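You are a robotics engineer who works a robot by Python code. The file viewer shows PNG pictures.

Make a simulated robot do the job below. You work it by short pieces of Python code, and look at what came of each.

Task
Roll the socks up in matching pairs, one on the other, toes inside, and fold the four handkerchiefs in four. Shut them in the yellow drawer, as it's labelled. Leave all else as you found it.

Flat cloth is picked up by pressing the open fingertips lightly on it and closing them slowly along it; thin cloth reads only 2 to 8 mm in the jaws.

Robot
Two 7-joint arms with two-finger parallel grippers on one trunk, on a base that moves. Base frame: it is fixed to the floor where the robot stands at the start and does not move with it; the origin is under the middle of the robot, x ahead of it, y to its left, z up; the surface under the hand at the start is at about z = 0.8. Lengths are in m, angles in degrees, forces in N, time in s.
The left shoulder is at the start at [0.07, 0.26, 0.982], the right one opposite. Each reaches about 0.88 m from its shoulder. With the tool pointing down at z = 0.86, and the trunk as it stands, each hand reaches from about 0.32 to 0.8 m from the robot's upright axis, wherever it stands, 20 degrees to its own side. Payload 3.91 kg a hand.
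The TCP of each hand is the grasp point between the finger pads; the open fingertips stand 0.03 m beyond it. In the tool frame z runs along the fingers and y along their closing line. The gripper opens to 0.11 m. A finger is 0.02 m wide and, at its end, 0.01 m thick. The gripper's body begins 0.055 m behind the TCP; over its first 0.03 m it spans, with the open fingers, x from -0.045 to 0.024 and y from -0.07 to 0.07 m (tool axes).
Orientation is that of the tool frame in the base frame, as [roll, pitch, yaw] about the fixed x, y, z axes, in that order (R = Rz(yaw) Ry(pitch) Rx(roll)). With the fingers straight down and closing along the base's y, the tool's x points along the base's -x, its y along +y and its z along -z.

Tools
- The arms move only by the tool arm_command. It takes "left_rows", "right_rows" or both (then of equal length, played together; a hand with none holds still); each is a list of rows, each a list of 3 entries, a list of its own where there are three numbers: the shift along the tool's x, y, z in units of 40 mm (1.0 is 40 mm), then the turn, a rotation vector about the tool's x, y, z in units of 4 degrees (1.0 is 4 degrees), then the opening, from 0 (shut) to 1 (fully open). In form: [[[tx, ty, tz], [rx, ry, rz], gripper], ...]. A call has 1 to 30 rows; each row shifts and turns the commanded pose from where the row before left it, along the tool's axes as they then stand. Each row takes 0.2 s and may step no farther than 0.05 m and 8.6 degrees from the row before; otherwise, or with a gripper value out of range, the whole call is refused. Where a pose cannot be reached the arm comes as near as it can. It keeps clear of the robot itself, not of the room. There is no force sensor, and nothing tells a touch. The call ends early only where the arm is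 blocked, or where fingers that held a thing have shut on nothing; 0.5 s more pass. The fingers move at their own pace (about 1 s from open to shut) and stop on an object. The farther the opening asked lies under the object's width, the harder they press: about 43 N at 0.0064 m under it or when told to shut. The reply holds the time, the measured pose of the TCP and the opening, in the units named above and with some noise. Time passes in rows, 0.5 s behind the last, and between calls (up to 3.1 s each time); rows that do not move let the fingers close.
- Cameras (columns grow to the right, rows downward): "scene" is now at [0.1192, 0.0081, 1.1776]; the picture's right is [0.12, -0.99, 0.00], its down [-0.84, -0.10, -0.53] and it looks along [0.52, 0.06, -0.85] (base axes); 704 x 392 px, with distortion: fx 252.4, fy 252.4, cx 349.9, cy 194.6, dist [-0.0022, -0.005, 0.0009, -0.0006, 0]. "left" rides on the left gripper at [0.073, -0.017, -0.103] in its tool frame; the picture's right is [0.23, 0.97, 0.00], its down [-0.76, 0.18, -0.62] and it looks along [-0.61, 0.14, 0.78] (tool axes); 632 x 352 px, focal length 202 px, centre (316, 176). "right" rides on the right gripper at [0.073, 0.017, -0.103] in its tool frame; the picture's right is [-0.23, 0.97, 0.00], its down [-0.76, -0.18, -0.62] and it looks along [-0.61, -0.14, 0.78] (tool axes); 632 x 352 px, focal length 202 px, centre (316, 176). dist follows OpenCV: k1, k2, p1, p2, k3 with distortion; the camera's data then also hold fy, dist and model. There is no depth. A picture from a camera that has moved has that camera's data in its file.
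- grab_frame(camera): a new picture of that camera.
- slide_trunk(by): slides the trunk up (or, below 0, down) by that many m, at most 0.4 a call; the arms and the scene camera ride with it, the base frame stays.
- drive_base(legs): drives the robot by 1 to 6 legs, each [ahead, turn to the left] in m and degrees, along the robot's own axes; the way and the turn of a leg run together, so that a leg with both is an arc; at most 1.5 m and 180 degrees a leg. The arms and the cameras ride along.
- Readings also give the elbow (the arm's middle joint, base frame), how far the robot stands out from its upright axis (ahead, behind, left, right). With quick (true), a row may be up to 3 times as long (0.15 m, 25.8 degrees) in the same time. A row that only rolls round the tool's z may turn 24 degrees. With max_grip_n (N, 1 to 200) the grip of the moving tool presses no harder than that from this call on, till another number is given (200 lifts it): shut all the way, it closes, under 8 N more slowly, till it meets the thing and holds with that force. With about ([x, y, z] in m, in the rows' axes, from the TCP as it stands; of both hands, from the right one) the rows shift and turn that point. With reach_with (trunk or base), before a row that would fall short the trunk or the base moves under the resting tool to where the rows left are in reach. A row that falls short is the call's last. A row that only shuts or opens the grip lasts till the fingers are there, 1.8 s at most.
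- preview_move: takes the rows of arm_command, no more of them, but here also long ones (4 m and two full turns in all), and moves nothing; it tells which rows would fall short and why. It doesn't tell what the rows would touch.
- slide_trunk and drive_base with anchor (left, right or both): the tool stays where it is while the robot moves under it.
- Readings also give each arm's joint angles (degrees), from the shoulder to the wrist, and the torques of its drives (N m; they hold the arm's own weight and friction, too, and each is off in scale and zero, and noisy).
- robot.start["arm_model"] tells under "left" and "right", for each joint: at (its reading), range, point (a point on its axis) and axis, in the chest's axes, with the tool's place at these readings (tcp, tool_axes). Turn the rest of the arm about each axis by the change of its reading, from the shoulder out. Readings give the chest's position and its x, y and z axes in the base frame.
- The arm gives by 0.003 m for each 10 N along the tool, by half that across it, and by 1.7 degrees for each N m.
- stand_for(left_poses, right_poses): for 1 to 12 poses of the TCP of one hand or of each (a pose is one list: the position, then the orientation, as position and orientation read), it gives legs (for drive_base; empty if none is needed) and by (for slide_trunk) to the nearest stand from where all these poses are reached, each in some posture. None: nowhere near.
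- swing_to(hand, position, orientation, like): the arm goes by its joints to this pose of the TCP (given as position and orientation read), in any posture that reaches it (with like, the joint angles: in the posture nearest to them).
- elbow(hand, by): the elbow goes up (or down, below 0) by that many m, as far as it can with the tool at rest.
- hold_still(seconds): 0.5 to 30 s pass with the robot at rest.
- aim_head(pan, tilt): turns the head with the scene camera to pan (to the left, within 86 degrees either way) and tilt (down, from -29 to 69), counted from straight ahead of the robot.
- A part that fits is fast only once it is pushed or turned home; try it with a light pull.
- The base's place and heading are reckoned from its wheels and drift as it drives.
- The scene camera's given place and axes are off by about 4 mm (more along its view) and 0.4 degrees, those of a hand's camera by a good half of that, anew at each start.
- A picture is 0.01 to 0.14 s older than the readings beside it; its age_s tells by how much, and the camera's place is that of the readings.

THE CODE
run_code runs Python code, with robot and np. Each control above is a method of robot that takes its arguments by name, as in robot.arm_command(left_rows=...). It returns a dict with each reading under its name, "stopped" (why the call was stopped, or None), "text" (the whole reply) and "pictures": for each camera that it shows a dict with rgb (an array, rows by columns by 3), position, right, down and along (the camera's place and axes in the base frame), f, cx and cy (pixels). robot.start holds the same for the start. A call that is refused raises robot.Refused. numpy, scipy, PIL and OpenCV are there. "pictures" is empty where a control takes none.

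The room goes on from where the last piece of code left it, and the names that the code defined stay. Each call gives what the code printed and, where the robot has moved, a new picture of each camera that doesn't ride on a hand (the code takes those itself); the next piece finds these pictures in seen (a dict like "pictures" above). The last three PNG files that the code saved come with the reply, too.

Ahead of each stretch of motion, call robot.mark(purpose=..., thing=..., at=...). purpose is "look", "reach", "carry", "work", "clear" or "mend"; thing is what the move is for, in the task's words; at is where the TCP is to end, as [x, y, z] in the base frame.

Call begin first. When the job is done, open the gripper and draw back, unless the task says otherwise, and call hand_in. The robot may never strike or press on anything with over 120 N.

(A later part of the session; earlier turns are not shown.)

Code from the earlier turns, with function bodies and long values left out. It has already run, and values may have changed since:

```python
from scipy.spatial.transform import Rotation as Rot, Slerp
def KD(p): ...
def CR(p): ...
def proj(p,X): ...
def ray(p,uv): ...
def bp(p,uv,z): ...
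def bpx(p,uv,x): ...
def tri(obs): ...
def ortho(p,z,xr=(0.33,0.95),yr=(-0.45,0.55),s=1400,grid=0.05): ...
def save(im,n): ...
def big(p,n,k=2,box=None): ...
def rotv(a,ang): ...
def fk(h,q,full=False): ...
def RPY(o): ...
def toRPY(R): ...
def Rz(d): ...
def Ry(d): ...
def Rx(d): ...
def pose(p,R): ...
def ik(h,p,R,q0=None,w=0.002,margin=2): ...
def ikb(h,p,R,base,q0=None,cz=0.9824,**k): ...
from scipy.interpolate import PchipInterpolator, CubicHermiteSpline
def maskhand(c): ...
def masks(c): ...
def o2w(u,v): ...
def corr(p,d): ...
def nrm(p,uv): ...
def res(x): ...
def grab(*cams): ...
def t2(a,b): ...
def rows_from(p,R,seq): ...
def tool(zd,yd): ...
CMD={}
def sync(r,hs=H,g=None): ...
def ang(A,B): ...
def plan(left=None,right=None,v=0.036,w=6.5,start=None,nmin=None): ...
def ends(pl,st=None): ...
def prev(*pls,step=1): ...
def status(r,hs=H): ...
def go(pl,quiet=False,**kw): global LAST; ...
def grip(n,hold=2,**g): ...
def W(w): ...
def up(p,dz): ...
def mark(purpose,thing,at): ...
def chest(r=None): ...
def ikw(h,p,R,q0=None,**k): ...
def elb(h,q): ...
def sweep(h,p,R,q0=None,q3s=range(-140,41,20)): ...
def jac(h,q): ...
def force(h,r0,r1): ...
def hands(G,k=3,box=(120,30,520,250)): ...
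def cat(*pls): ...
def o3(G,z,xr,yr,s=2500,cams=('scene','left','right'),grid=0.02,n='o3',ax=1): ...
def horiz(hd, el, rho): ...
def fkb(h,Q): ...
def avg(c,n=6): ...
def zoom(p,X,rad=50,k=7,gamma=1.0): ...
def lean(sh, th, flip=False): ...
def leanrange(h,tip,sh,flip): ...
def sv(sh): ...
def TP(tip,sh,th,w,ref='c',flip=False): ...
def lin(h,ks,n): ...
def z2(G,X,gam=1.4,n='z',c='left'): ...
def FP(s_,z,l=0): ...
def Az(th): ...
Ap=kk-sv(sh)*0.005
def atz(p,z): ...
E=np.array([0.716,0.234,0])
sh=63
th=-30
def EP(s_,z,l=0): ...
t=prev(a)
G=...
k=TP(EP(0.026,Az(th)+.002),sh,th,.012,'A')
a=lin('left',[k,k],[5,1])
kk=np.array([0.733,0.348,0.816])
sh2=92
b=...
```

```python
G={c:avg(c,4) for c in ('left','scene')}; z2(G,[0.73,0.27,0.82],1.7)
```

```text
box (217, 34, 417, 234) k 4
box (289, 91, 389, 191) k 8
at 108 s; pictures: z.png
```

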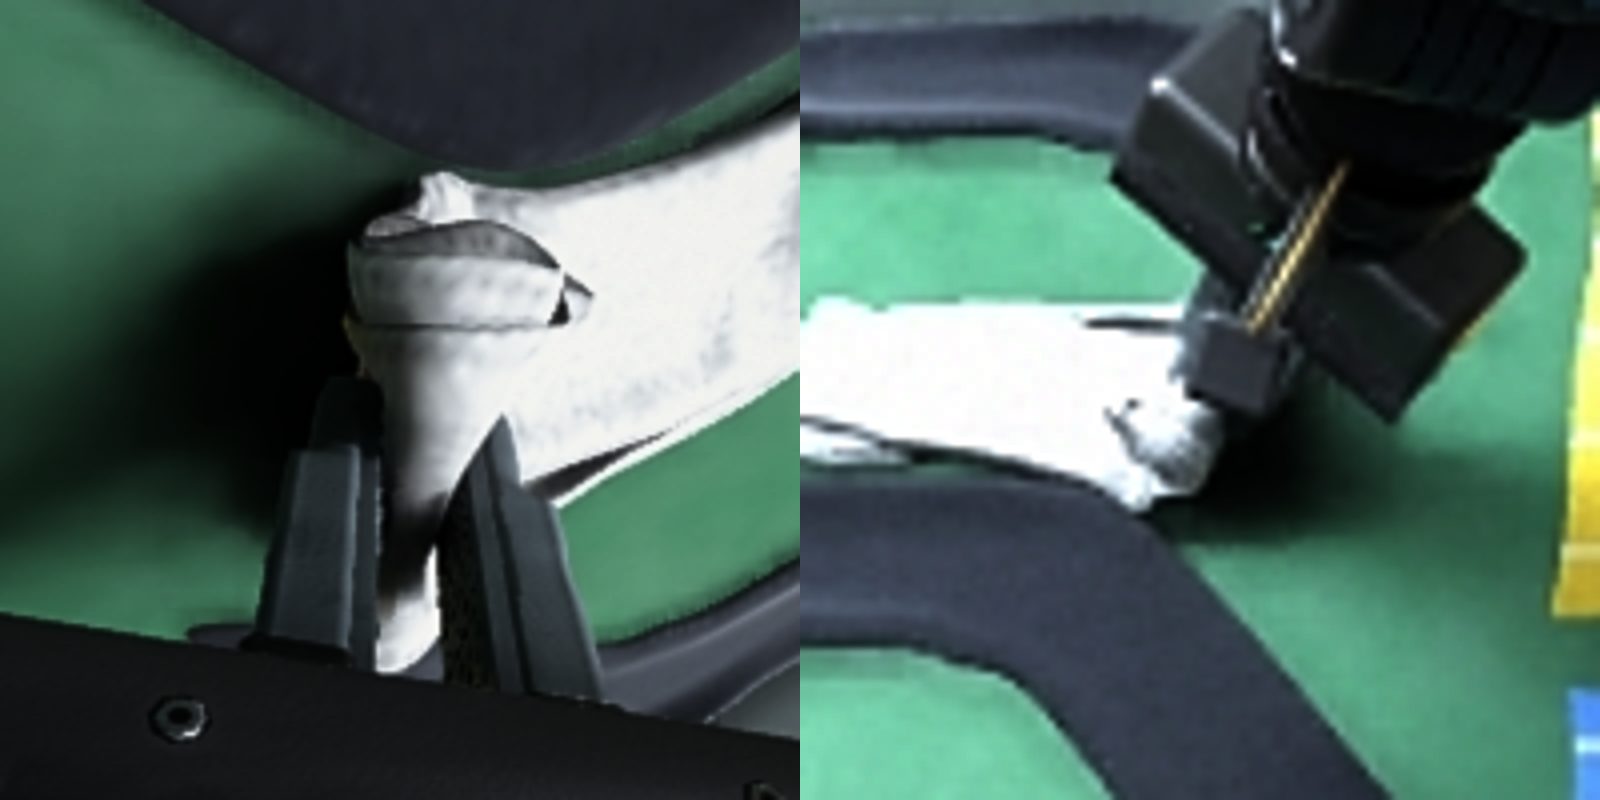

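```python
wq=.008
CMD['left']=(CMD['left'][0],CMD['left'][1],W(wq))
def go2(pl,**kw):
    """like go, but a light grip that settles is no reason to give up: go on from where the call ended"""
    import re
    try: return go(pl,**kw)
    except RuntimeError:
        raise
a=lin('left',[CMD['left']],[1])
b=plan(left=[TP(EP(0.045,0.836),66,-14,wq),TP([0.738,0.295,0.85],76,10,wq),TP([0.736,0.328,0.841],86,33,wq),TP(kk,sh2,45,wq,'B')],start=ends(a),v=0.013)
r=go(cat(a,b))
G=grab('left','scene'); z2(G,[0.73,0.335,0.82],1.5)
```

```text
t 111.9 15 rows
left [0.7321 0.3658 0.8402] err mm [-0.3 -0.6  0.2] deg 0.3 w 0.0102 q [  84.   39. -100.   79.  -44.   32.  137.] tq [25.19, 3.17, 11.29, -2.51, 0.53, 0.91, 0.11] el [0.498, 0.637, 1.098]
box (208, 34, 408, 234) k 4
box (266, 88, 366, 188) k 8
at 112 s; pictures: scene, z.png
```

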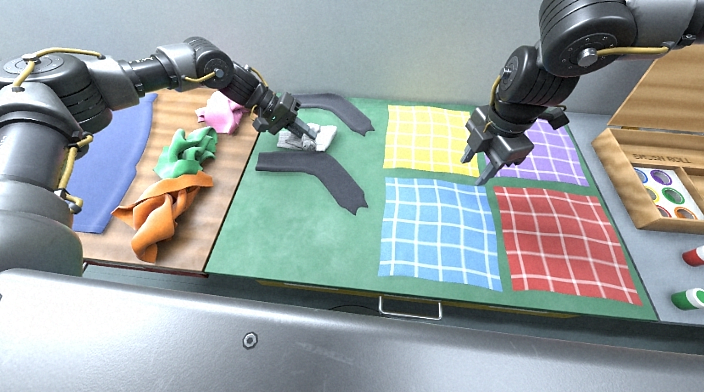

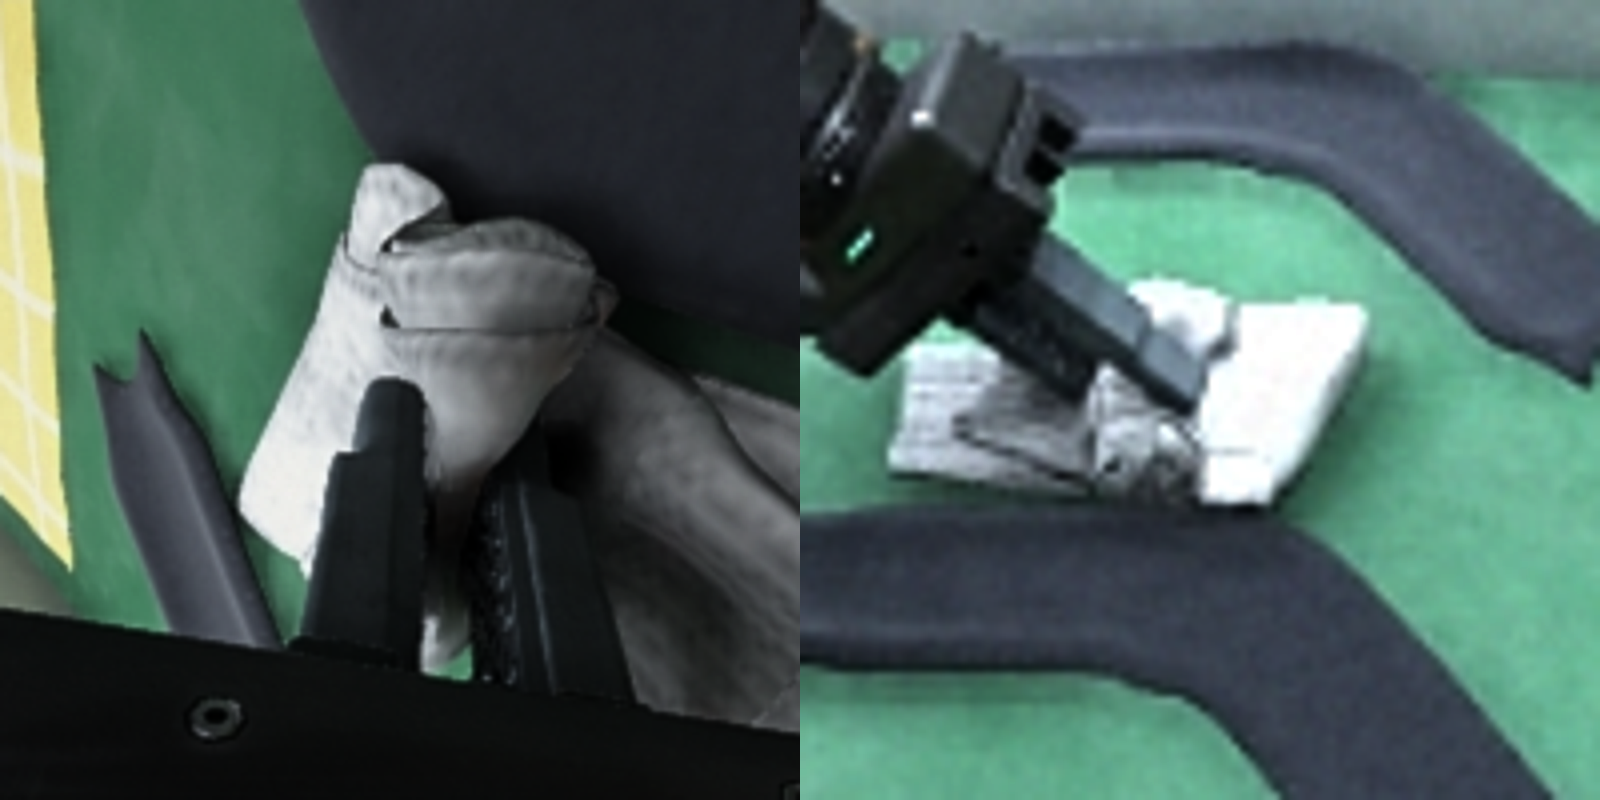

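```python
print(bp(G['scene'],(324.8,150.5),0.815),bp(G['scene'],(336.6,126.7),0.82))
kk=np.array([0.731,0.31,0.818])
a=plan(left=[TP([0.732,0.33,0.823],90,46,wq,'B'),TP(kk,88,47,wq,'B')],v=0.01)
r=go(a)
G=grab('left','scene'); z2(G,[0.73,0.32,0.82],1.5)
```

```text
[0.6972 0.3041 0.815 ] [0.7853 0.2892 0.82  ]
t 114.0 6 rows
left [0.7312 0.328  0.8416] err mm [-0.5 -1.2  0.2] deg 0.4 w 0.0102 q [ 84.  35. -99.  77. -45.  33. 136.] tq [25.33, 2.88, 11.5, -1.86, 0.67, 0.89, 0.15] el [0.513, 0.615, 1.093]
box (231, 51, 431, 251) k 4
box (271, 89, 371, 189) k 8
at 114 s; pictures: scene, z.png
```

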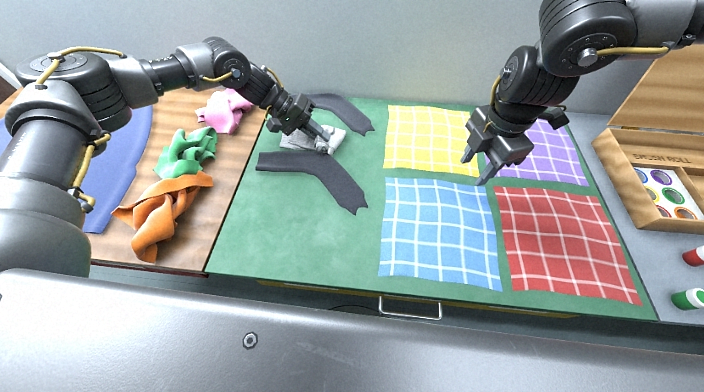

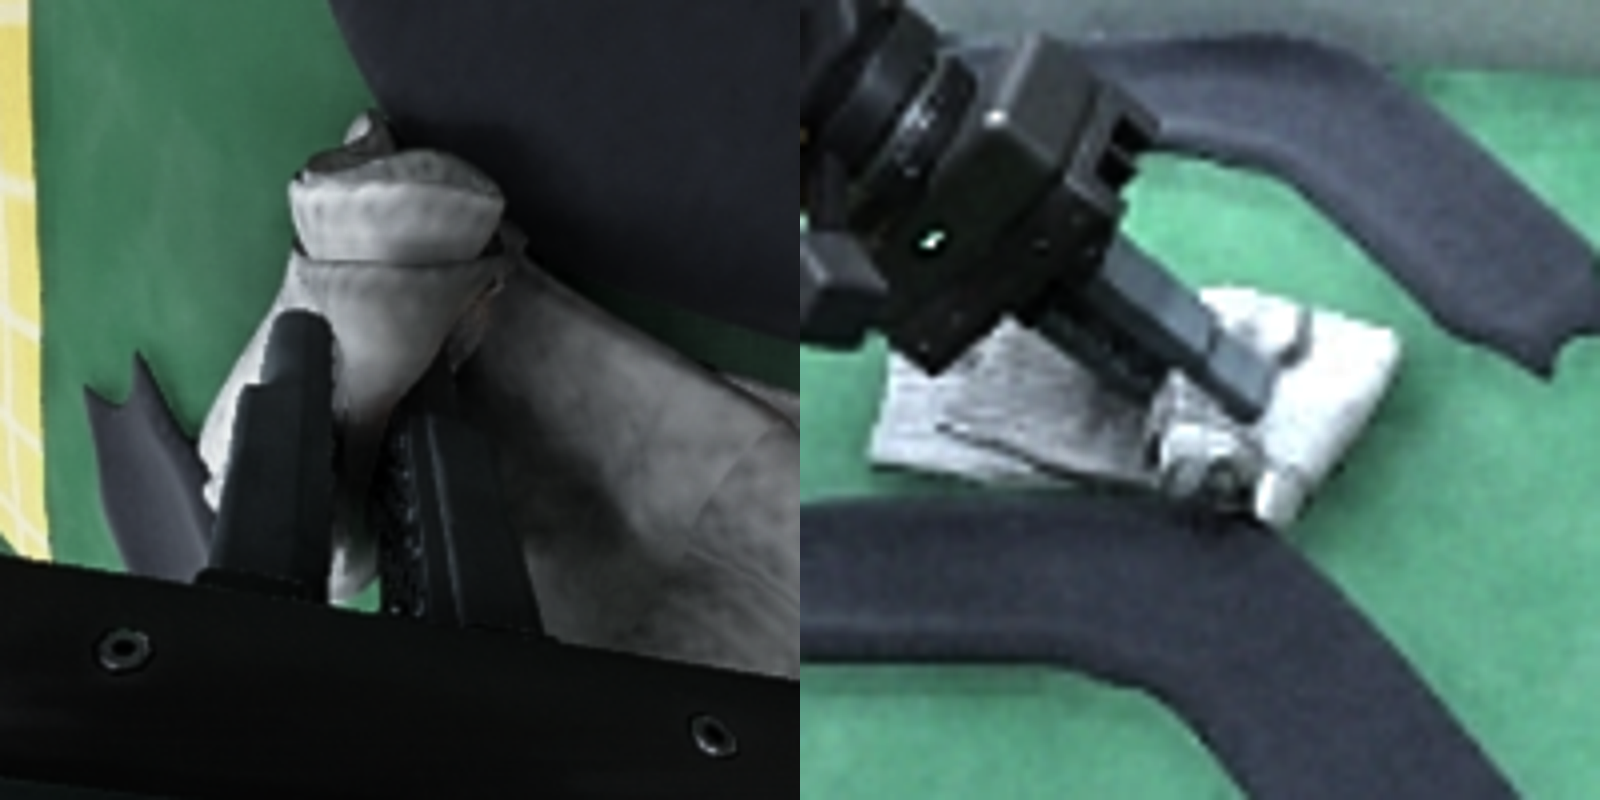

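```python
sh=90
a=lin('left',[TP([0.731,0.305,0.836],sh,44,.024,'A'),TP([0.731,0.325,0.838],sh,34,.034,'A'),TP([0.731,0.345,0.835],sh,18,.048,'A')],[3,3,3])
r=go(a)
G=grab('left','scene'); z2(G,[0.73,0.335,0.82],1.5)
```

```text
t 116.7 9 rows
left [0.7308 0.3765 0.857 ] err mm [-0.2 -0.6  0.9] deg 0.3 w 0.0479 q [  97.   30. -109.   82.  -61.   20.  143.] tq [26.69, 2.02, 10.75, -3.2, 0.1, 0.3, 0.13] el [0.531, 0.586, 1.165]
box (182, 24, 382, 224) k 4
box (266, 88, 366, 188) k 8
at 117 s; pictures: scene, z.png
```

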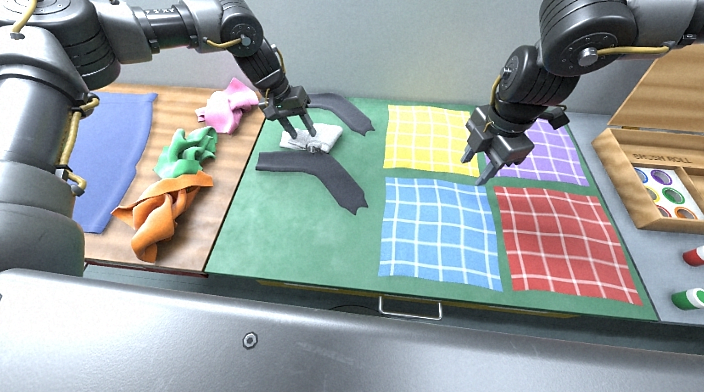

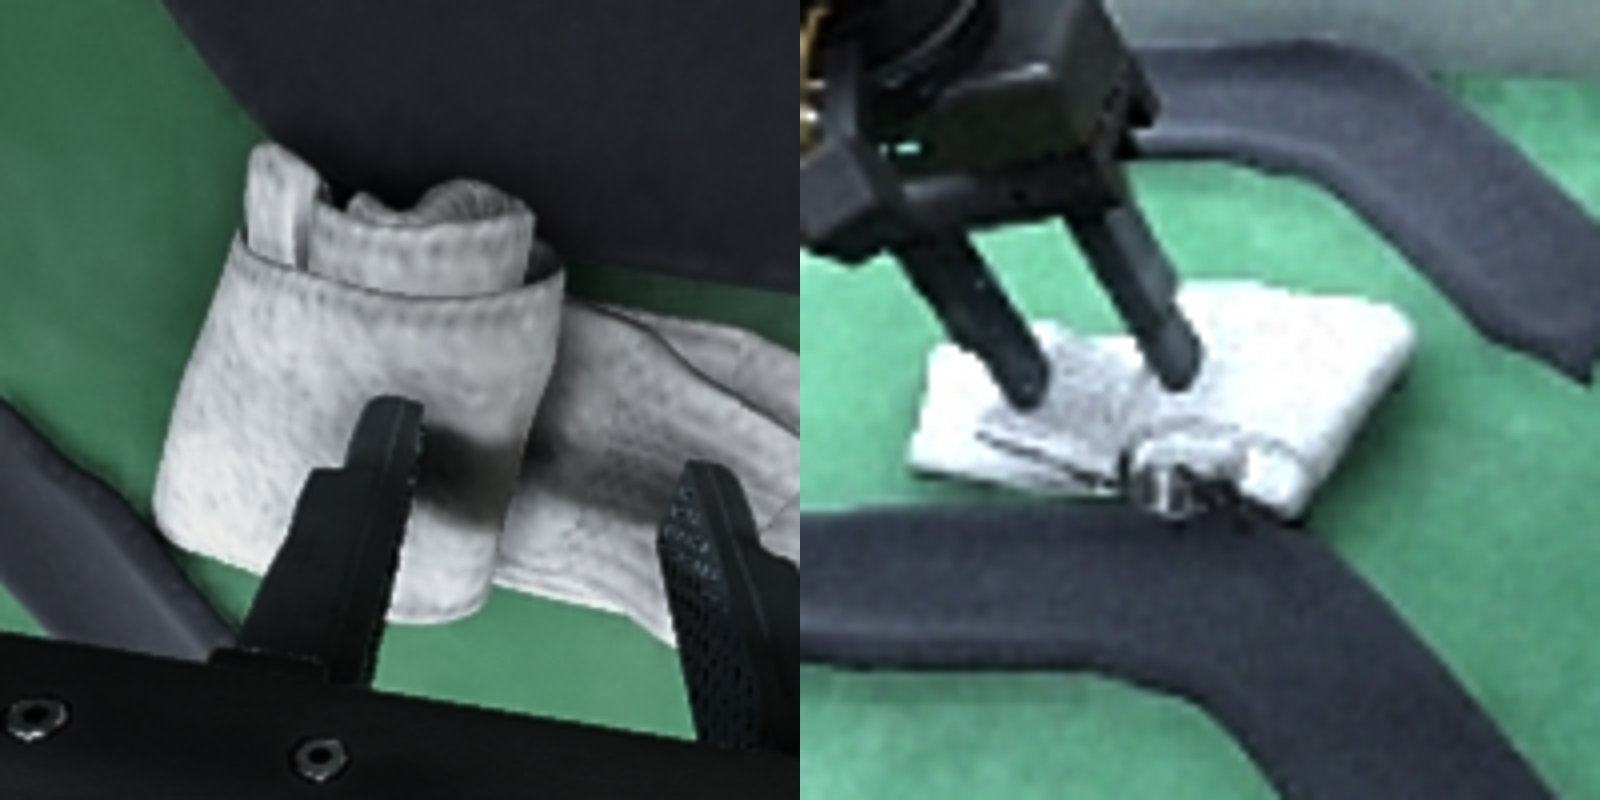

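```python
G={c:avg(c,4) for c in ('left','scene')}
o3(G,0.822,(0.64,0.84),(0.22,0.48),s=2900,cams=('scene','left'))
for sh in (75,85): print(sh,leanrange('left',np.array([0.73,0.315,0.815]),sh,False))
print(leanrange('left',np.array([0.77,0.22,0.815]),70,False))
```

```text
75 ([-40, 60], 132)
85 ([-30, 60], 142)
([-20, 60], 116)
at 117 s; pictures: o3.png
```

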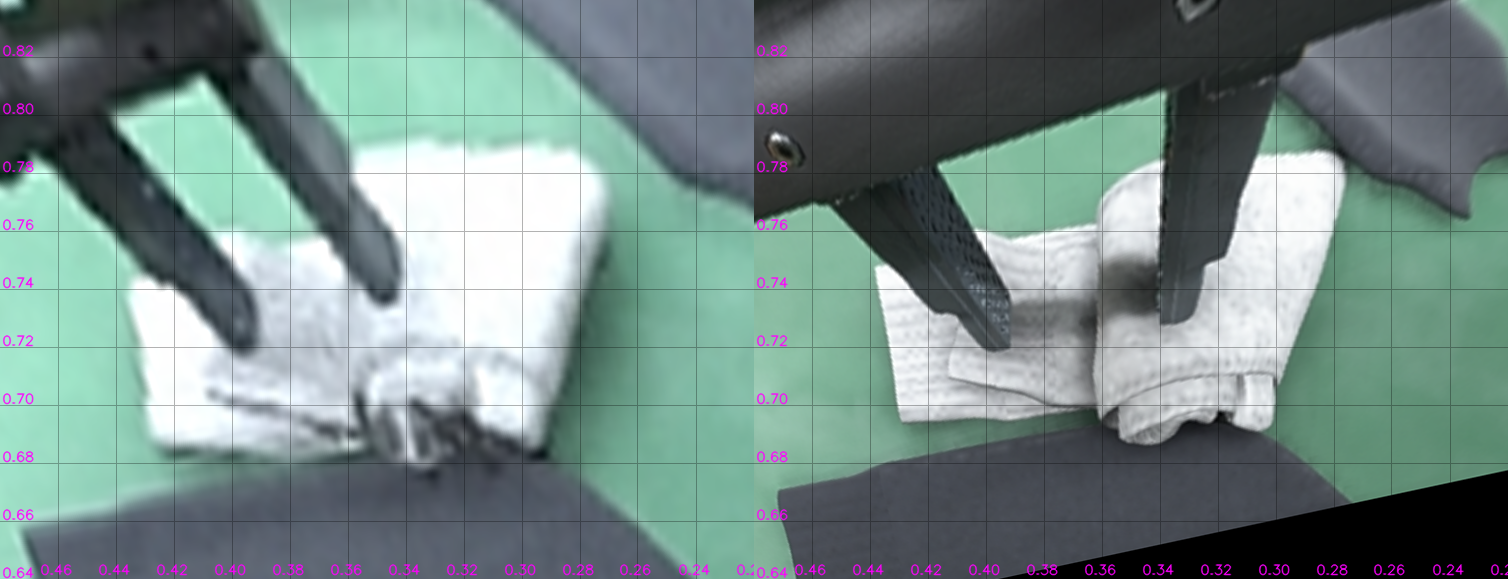

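```python
sh=84; th=-27
a=plan(left=[TP([0.733,0.335,0.85],88,8,.056,'A'),TP([0.732,0.305,0.846],85,-14,.064,'A'),TP([0.731,0.296,0.826],sh,-25,.068,'A'),TP([0.732,0.303,0.812],sh,th,.068,'A')],v=0.015)
wq=.008
k=TP([0.735,0.34,0.811],sh,th,wq,'A')
b={'left':[k]}
PK=np.array([0.445,0.335,0]); shp=62
c_=plan(left=[TP([0.735,0.352,0.845],sh,0,wq),TP([0.70,0.37,0.905],78,25,wq),TP(PK+sv(shp)*0.075+[0.03,0,0.915],shp,48,wq),TP(PK+sv(shp)*0.05+[0,0,0.88],shp,52,wq),TP(PK+sv(shp)*0.0+[0,0,0.835],shp,53,wq),TP(PK-sv(shp)*0.02+[0,0,0.822],shp,53,wq)],start=ends(b))
t=prev(a,b,c_)
if 'every row' in t:
    r=go(a)
    G=grab('left','scene'); z2(G,[0.73,0.335,0.82],1.5)
```

```text
30 rows: every row is in reach
t 119.5 10 rows
left [0.7337 0.3188 0.8553] err mm [-0.  -0.8  1.1] deg 0.2 w 0.068 q [ 104.   -8. -134.   68.  -77.   18.  152.] tq [26.13, 4.47, 4.79, -4.44, -0.7, -0.12, 0.13] el [0.567, 0.347, 1.201]
box (214, 30, 414, 230) k 4
box (266, 88, 366, 188) k 8
at 120 s; pictures: scene, z.png
```

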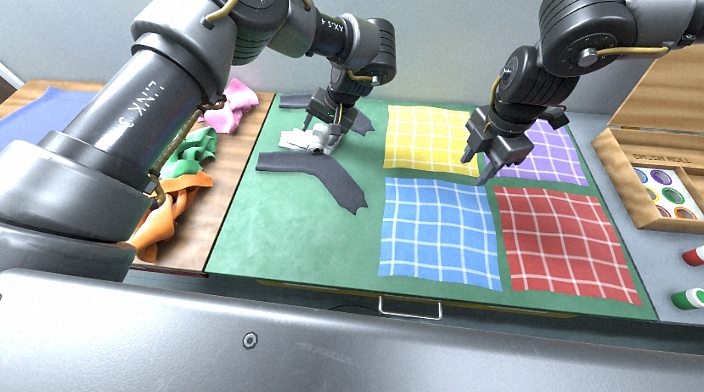

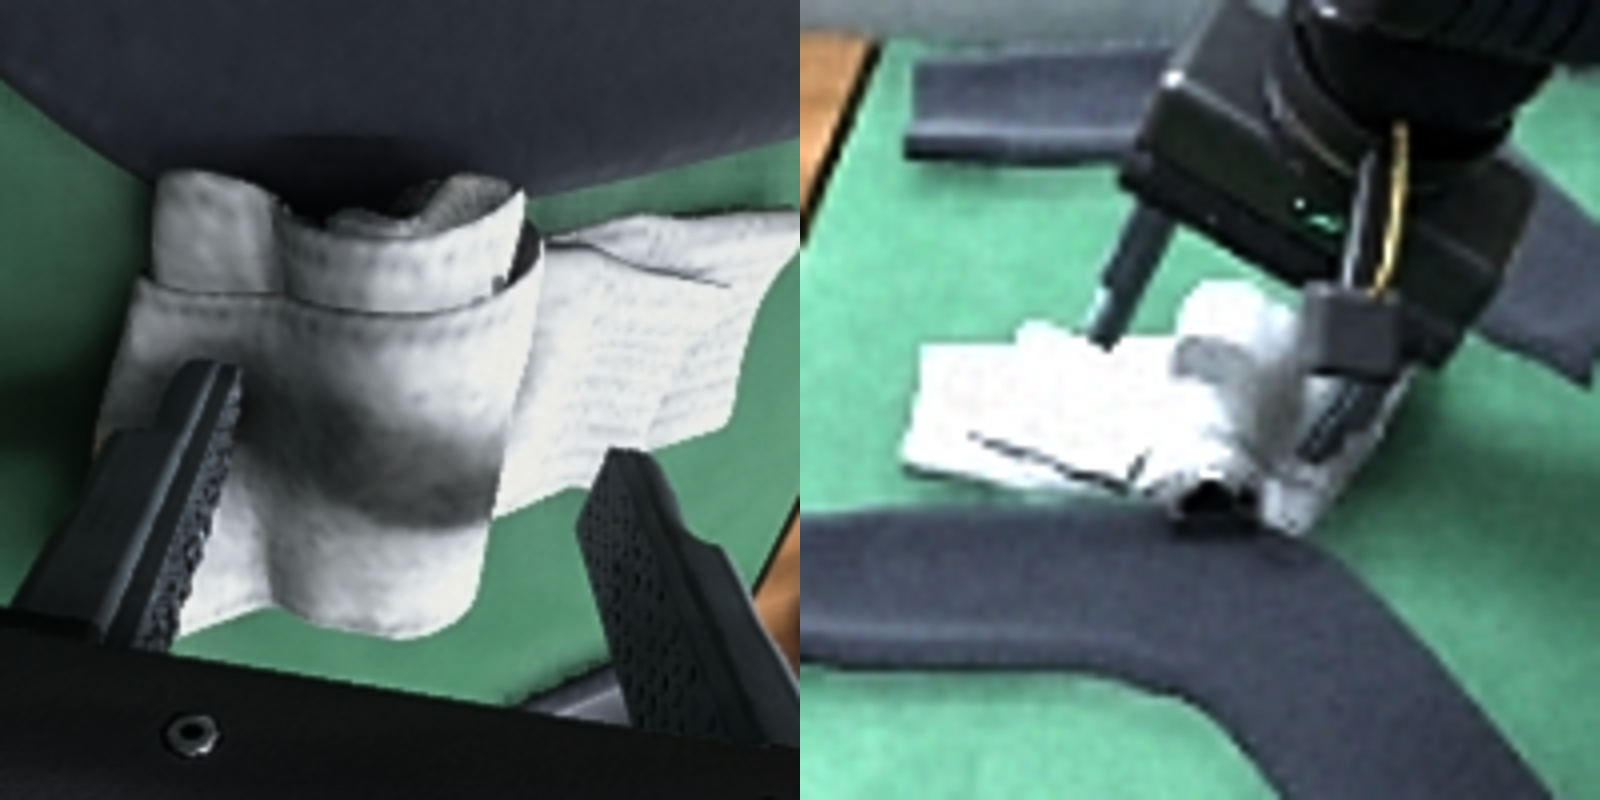

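```python
k=TP([0.735,0.332,0.811],sh,th,wq,'A')
r=go(lin('left',[k,k],[6,2]))
c1=plan(left=[TP([0.735,0.345,0.85],sh,-2,wq),TP([0.70,0.37,0.915],78,25,wq),TP(PK+sv(shp)*0.08+[0.03,0,0.925],shp,48,wq),TP(PK+sv(shp)*0.07+[0,0,0.905],shp,52,wq)],v=0.03)
mark('carry','white sock roll',PK+[0,0,0.84])
r=go(c1)
G=grab(); z2(G,PK+sv(shp)*0.07+[0,0,0.88],1.5)
```

```text
t 121.2 8 rows
left [0.7333 0.3211 0.8415] err mm [-0.6 -0.9  2. ] deg 0.1 w 0.0102 q [ 102.   -8. -134.   67.  -77.   17.  152.] tq [23.9, 4.21, 3.8, -4.22, -0.56, 0.06, 0.14] el [0.569, 0.348, 1.19]
t 125.4 18 rows
left [0.4887 0.4177 0.9235] err mm [-0.3  0.   0. ] deg 0.2 w 0.0099 q [ 103.   63. -114.  120.  -49.   45.  126.] tq [15.86, -0.85, 10.41, -2.48, 0.55, 1.17, 0.11] el [0.377, 0.739, 1.166]
box (240, 38, 440, 238) k 4
box (203, 153, 303, 253) k 8
at 126 s; pictures: scene, z.png
```

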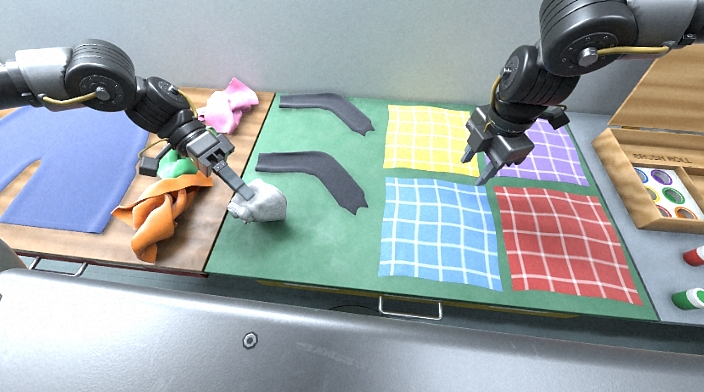

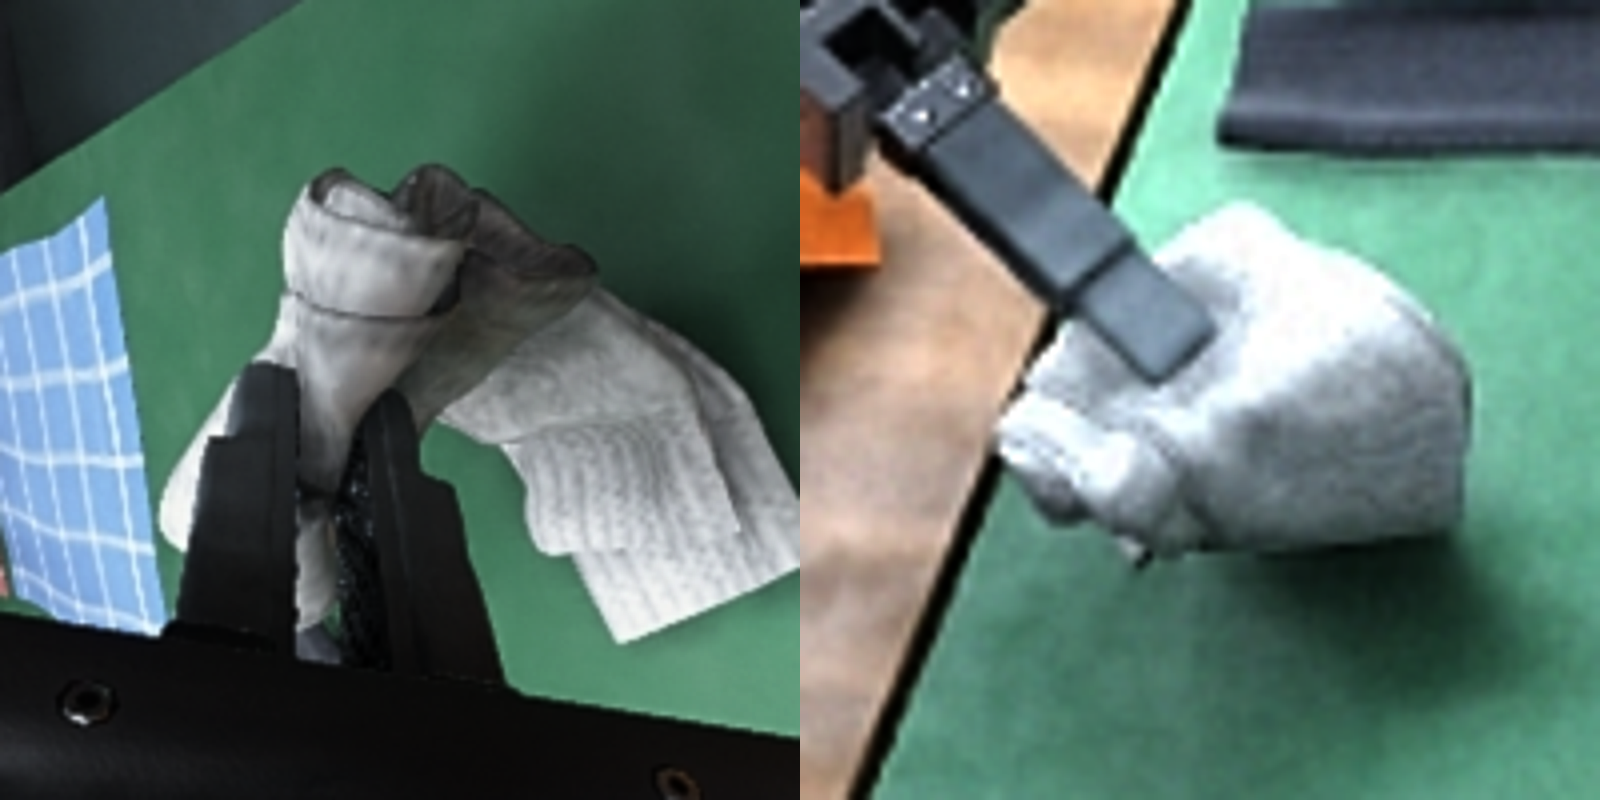

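```python
o3(G,0.808,(0.36,0.62),(0.26,0.54),s=2700,cams=('scene','left'))
```

```text
at 126 s; pictures: o3.png
```

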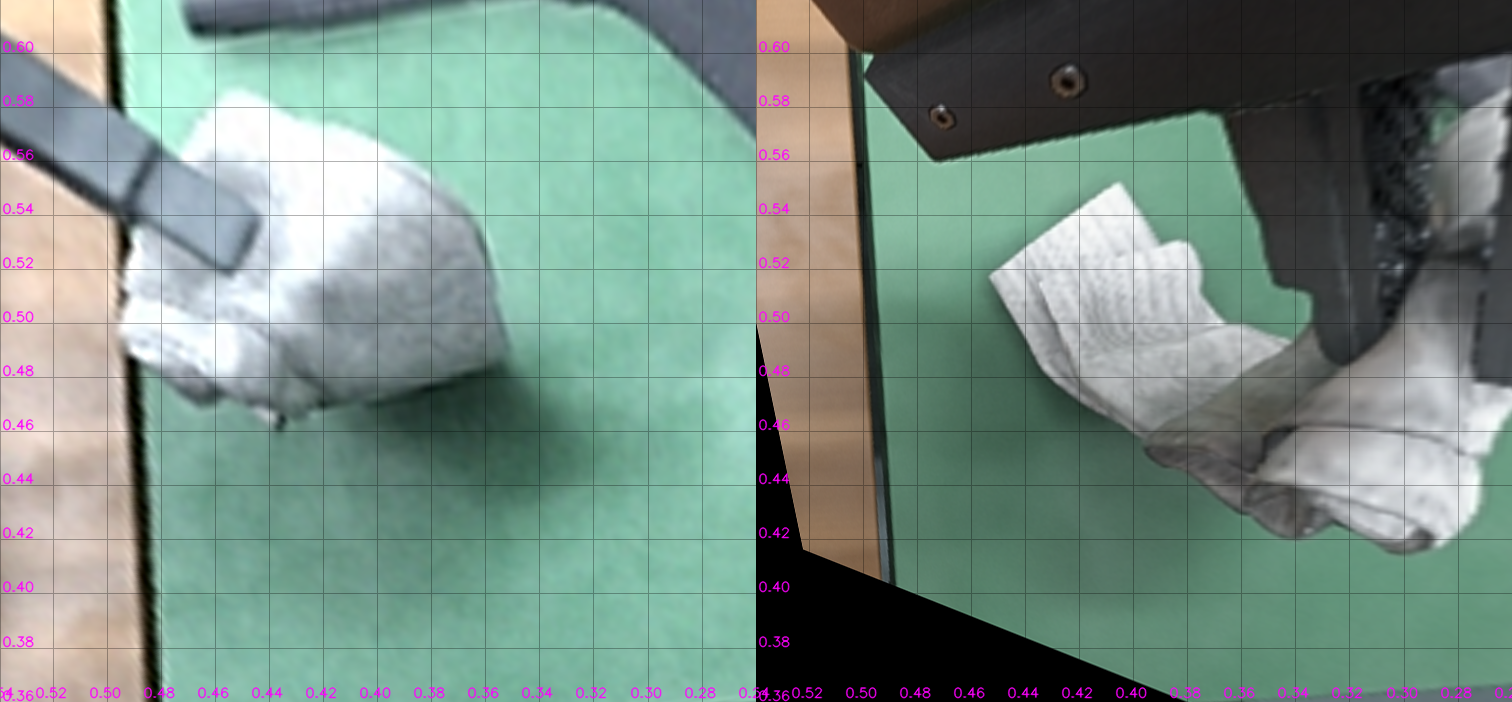

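```python
for tip,sh_ in [((0.46,0.33),35),((0.46,0.33),50),((0.46,0.33),65),((0.51,0.38),35),((0.51,0.38),50),((0.50,0.28),90),((0.50,0.36),90),((0.585,0.235),51),((0.65,0.33),90)]:
    print(tip,sh_,[(f,leanrange('left',np.array(list(tip)+[0.815]),sh_,f)) for f in (False,True)])
```

```text
(0.46, 0.33) 35 [(False, None), (True, None)]
(0.46, 0.33) 50 [(False, None), (True, None)]
(0.46, 0.33) 65 [(False, None), (True, None)]
(0.51, 0.38) 35 [(False, ([-10, 60], 132)), (True, ([-10, 60], -48))]
(0.51, 0.38) 50 [(False, ([-10, 60], 147)), (True, ([-20, 60], -33))]
(0.5, 0.28) 90 [(False, ([-30, 10], -157)), (True, ([-30, 60], 23))]
(0.5, 0.36) 90 [(False, ([-50, 0], -168)), (True, ([-50, 60], 12))]
(0.585, 0.235) 51 [(False, ([-20, 60], 147)), (True, ([-30, 60], -32))]
(0.65, 0.33) 90 [(False, ([-10, 60], 165)), (True, ([-40, 60], -14))]
at 126 s; pictures: none, as the robot has not moved
```

```python
sh=84
a=plan(left=[TP([0.492,0.345,0.905],72,52,wq),TP([0.495,0.30,0.868],80,53,wq),TP([0.495,0.275,0.826],sh,53,wq)],v=0.018)
b=plan(left=[TP([0.495,0.32,0.838],sh,36,.034,'A')],start=ends(a))
t=prev(a,b)
if 'every row' in t:
    r=go(a)
    G=grab('left','scene'); z2(G,[0.50,0.31,0.82],1.5); o3(G,0.81,(0.40,0.62),(0.20,0.48),s=2700,cams=('scene','left'))
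```

```text
16 rows: every row is in reach
t 128.3 11 rows
left [0.4981 0.2986 0.8442] err mm [ 0.6 -0.2  0.1] deg 0.2 w 0.0099 q [  85.   54. -113.  128.  -24.    9.  148.] tq [17.06, 2.75, 9.82, -0.36, 0.79, 0.64, 0.16] el [0.426, 0.708, 1.097]
box (255, 70, 455, 270) k 4
box (252, 163, 352, 263) k 8
at 128 s; pictures: scene, z.png, o3.png
```

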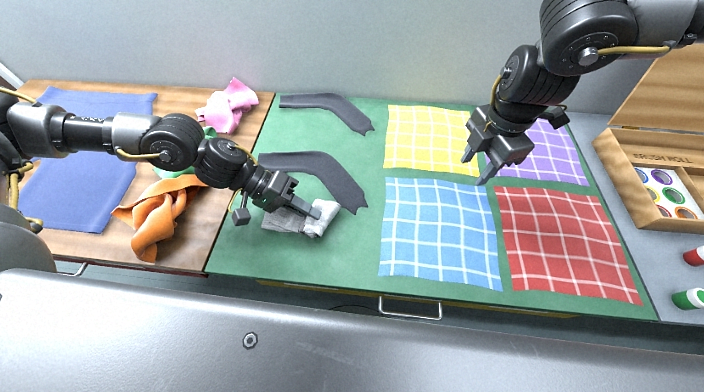

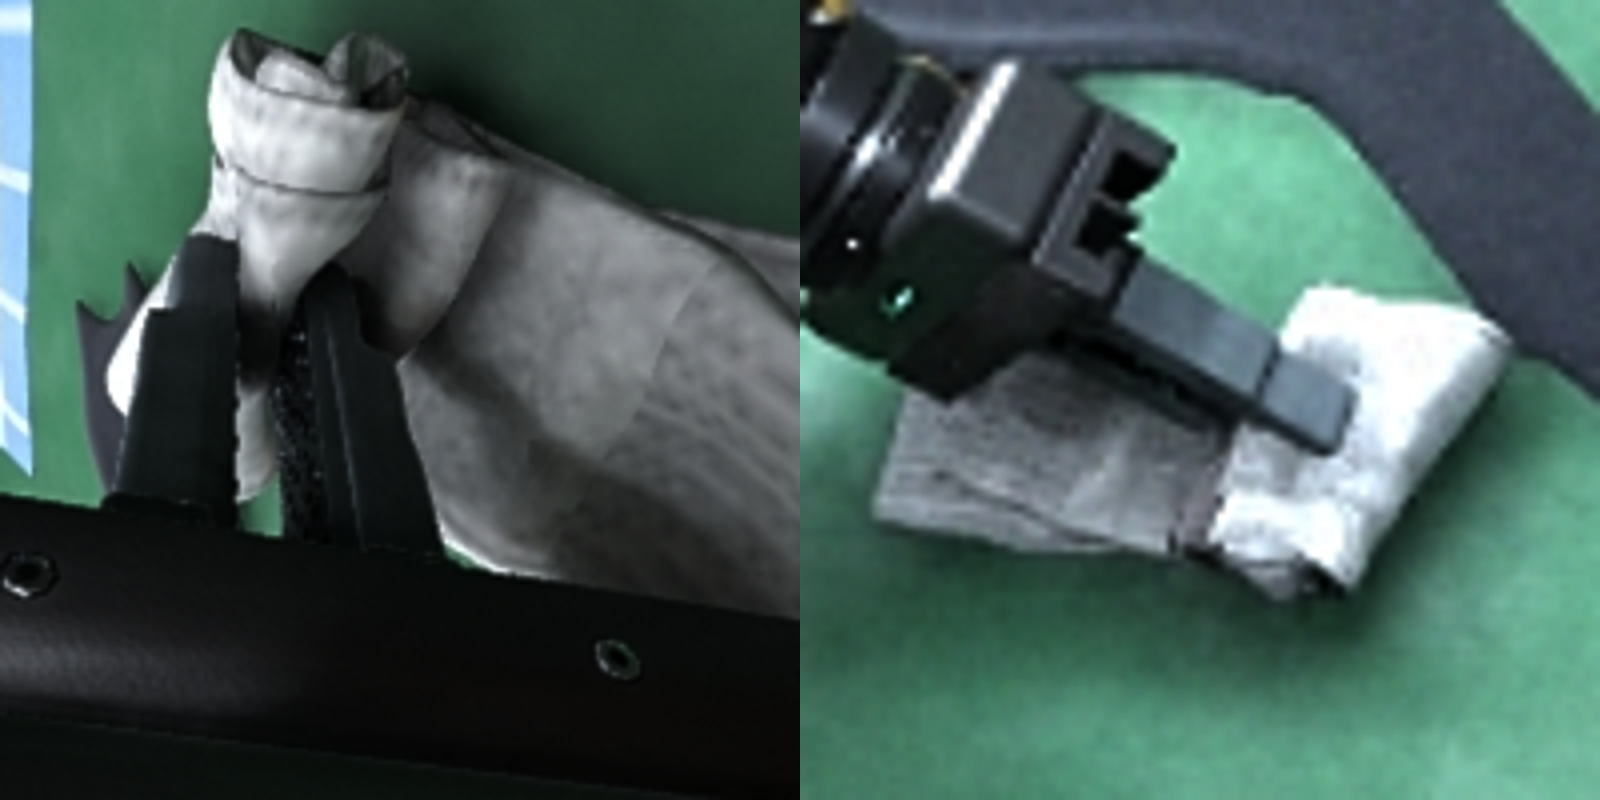

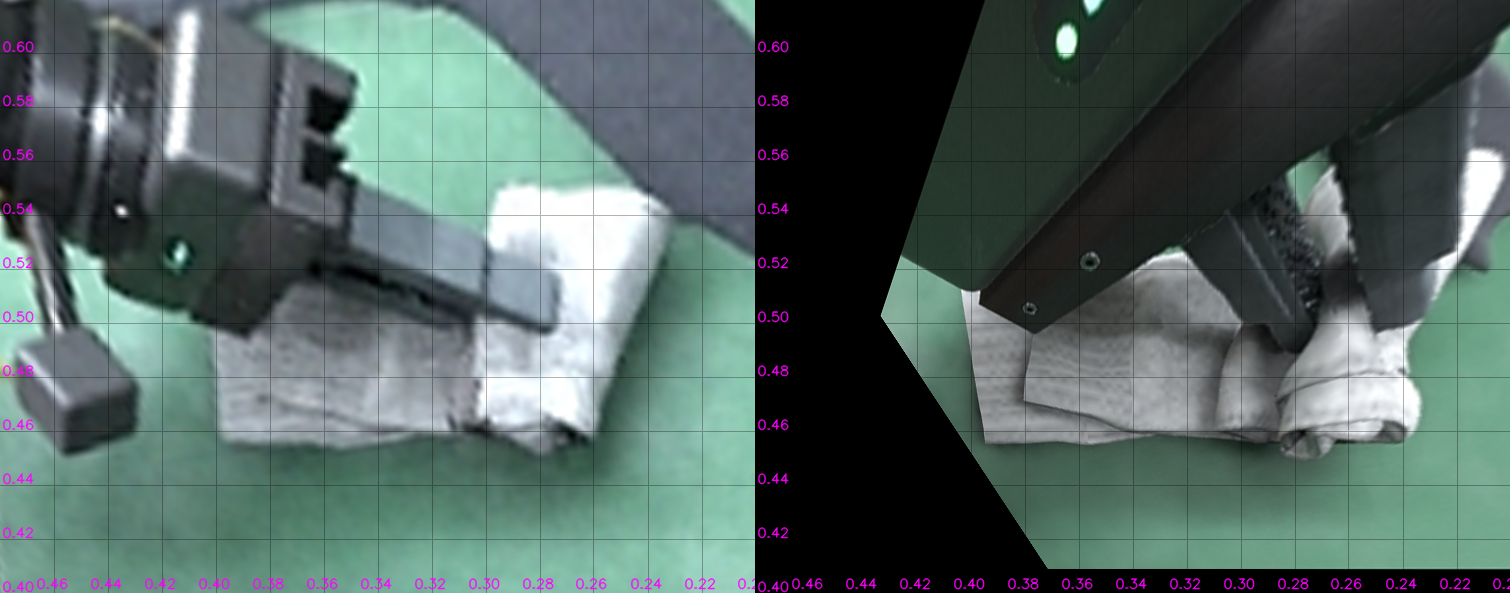

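```python
a=lin('left',[TP([0.496,0.276,0.836],sh,47,.022,'A'),TP([0.497,0.303,0.834],sh,36,.028,'A'),TP([0.498,0.335,0.831],sh,24,.036,'A')],[3,3,4])
t=prev(a)
if 'every row' in t:
    mark('work','white socks',a['left'][-1][0])
    r=go(a)
    G=grab('left','scene'); z2(G,[0.50,0.32,0.82],1.5); o3(G,0.82,(0.40,0.62),(0.20,0.48),s=2700,cams=('scene','left'))
```

```text
10 rows: every row is in reach
t 131.5 10 rows
left [0.5014 0.364  0.8519] err mm [0.4 0.5 0.8] deg 0.1 w 0.0327 q [ 101.   49. -117.  134.  -48.   -0.  162.] tq [17.26, 0.36, 8.87, -1.71, 0.41, 0.35, 0.08] el [0.453, 0.685, 1.174]
box (182, 29, 382, 229) k 4
box (248, 163, 348, 263) k 8
at 132 s; pictures: scene, z.png, o3.png
```

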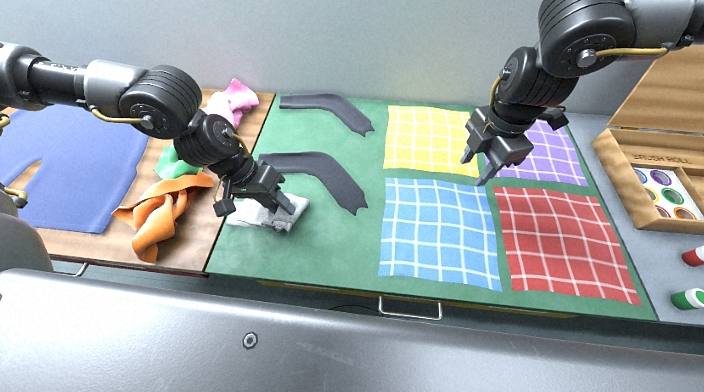

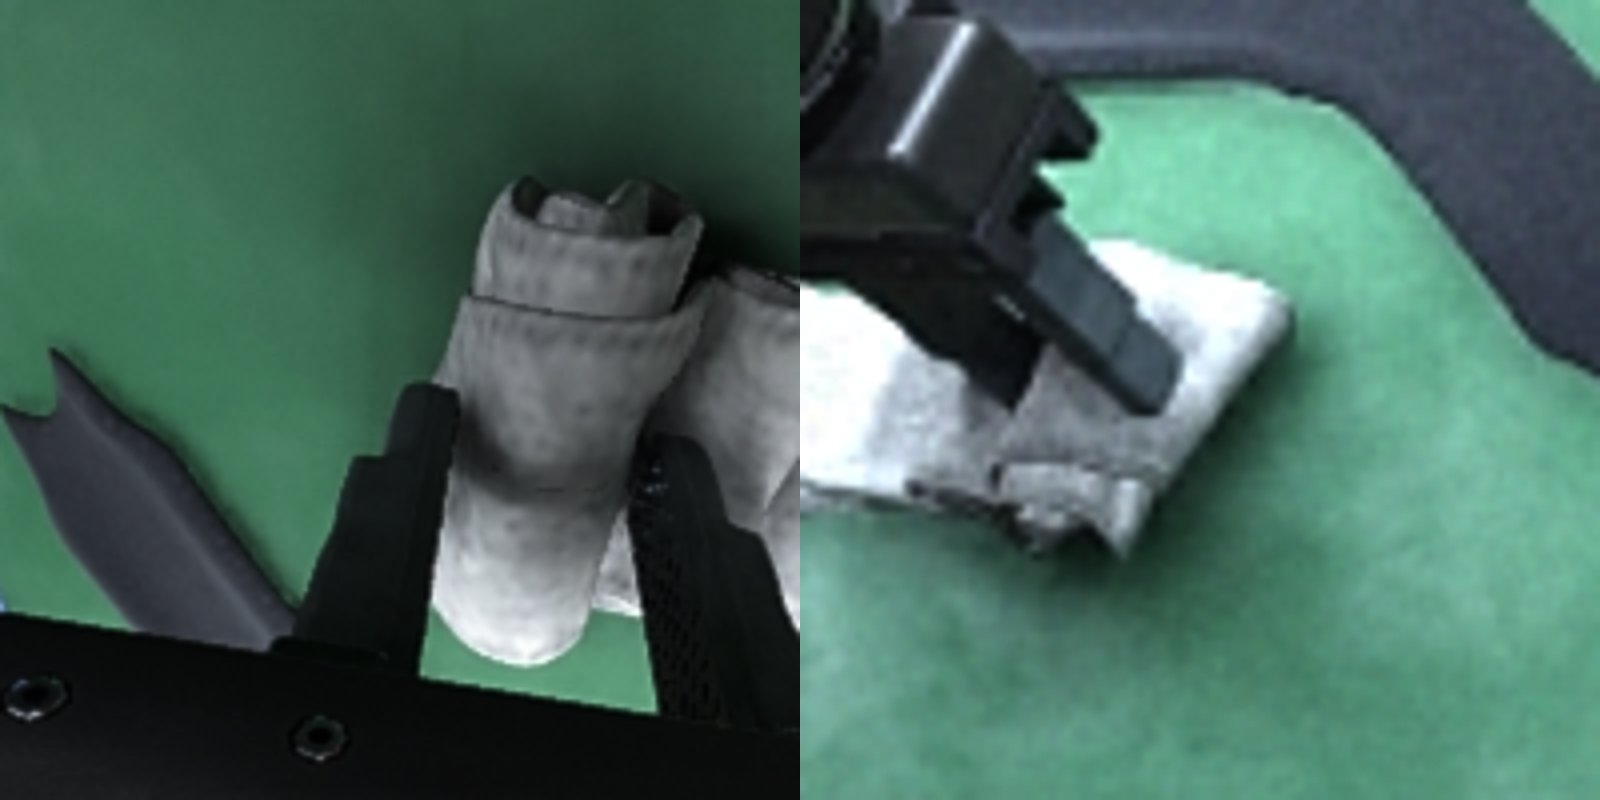

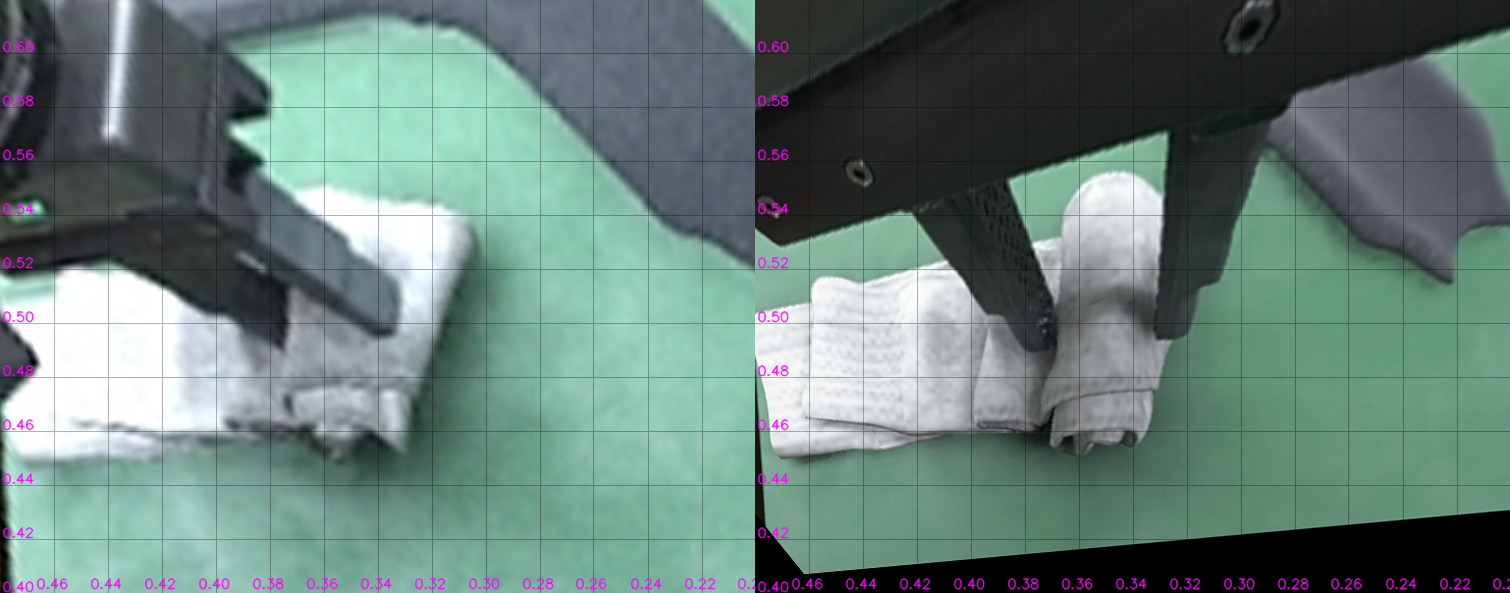

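```python
import inspect
def plan(left=None,right=None,v=0.036,w=6.5,start=None,nmin=None,wmax=8.4):
    st=start or CMD; K={h:[st[h]]+[(np.array(k[0],float),k[1],k[2]) for k in ks] for h,ks in(('left',left),('right',right)) if ks}
    n=len(next(iter(K.values())))-1
    dur=np.array([max(max(np.linalg.norm(k[i+1][0]-k[i][0])/v,ang(k[i][1],k[i+1][1])/w,abs(k[i+1][2]-k[i][2])/0.2,0.6) for k in K.values()) for i in range(n)])
    dur[0]+=0.7;dur[-1]+=0.7
    if nmin is not None: dur=np.maximum(dur,nmin)
    T=np.r_[0,np.cumsum(dur)]; N=int(np.ceil(T[-1]))
    def spl(Y):
        d=PchipInterpolator(T,Y).derivative()(T); d[0]*=0.3; d[-1]=0; return CubicHermiteSpline(T,Y,d)
    while True:
        out={};ok=True; ts=np.linspace(0,T[-1],N+1)[1:]
        for h,k in K.items():
            Q=np.array([Rot.from_matrix(a[1]).as_quat() for a in k])
            for i in range(1,len(Q)):
                if Q[i]@Q[i-1]<0: Q[i]*=-1
            ps=spl(np.array([a[0] for a in k]))(ts); Rs=Rot.from_quat(spl(Q)(ts)).as_matrix(); gs=np.interp(ts,T,[a[2] for a in k])
            out[h]=list(zip(ps,Rs,gs)); pr=k[0]
            for s_ in out[h]:
                if np.linalg.norm(s_[0]-pr[0])>0.048 or ang(pr[1],s_[1])>wmax: ok=False
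                pr=s_
        if ok: return out
        N+=1
a=lin('left',[TP([0.497,0.322,0.847],sh,23,.06,'A')],[3])
b=plan(left=[TP([0.50,0.365,0.875],80,20,.06),TP([0.50,0.39,0.89],20,8,.055),TP([0.495,0.42,0.885],-45,0,.05),TP([0.485,0.455,0.86],93,0,.05,flip=True)],start=ends(a),w=11,wmax=16)
t=prev(a,b)
if 'every row' in t:
    mark('reach','white sock cuffs',b['left'][-1][0])
    r=go(cat(a,b),quick=True)
    G=grab('left','scene'); z2(G,[0.49,0.41,0.82],1.5); o3(G,0.812,(0.40,0.60),(0.26,0.54),s=2700,cams=('scene','left'))
```

```text
21 rows: every row is in reach
t 136.3 21 rows
left [0.4855 0.4554 0.8902] err mm [0.5 0.4 0.2] deg 0.2 w 0.0505 q [ 114.   47. -118.  142.  -71.    2.    2.] tq [16.43, -1.02, 7.78, -3.07, -0.21, 0.22, 0.15] el [0.448, 0.675, 1.232]
box (261, 28, 461, 228) k 4
box (208, 161, 308, 261) k 8
at 136 s; pictures: scene, z.png, o3.png
```

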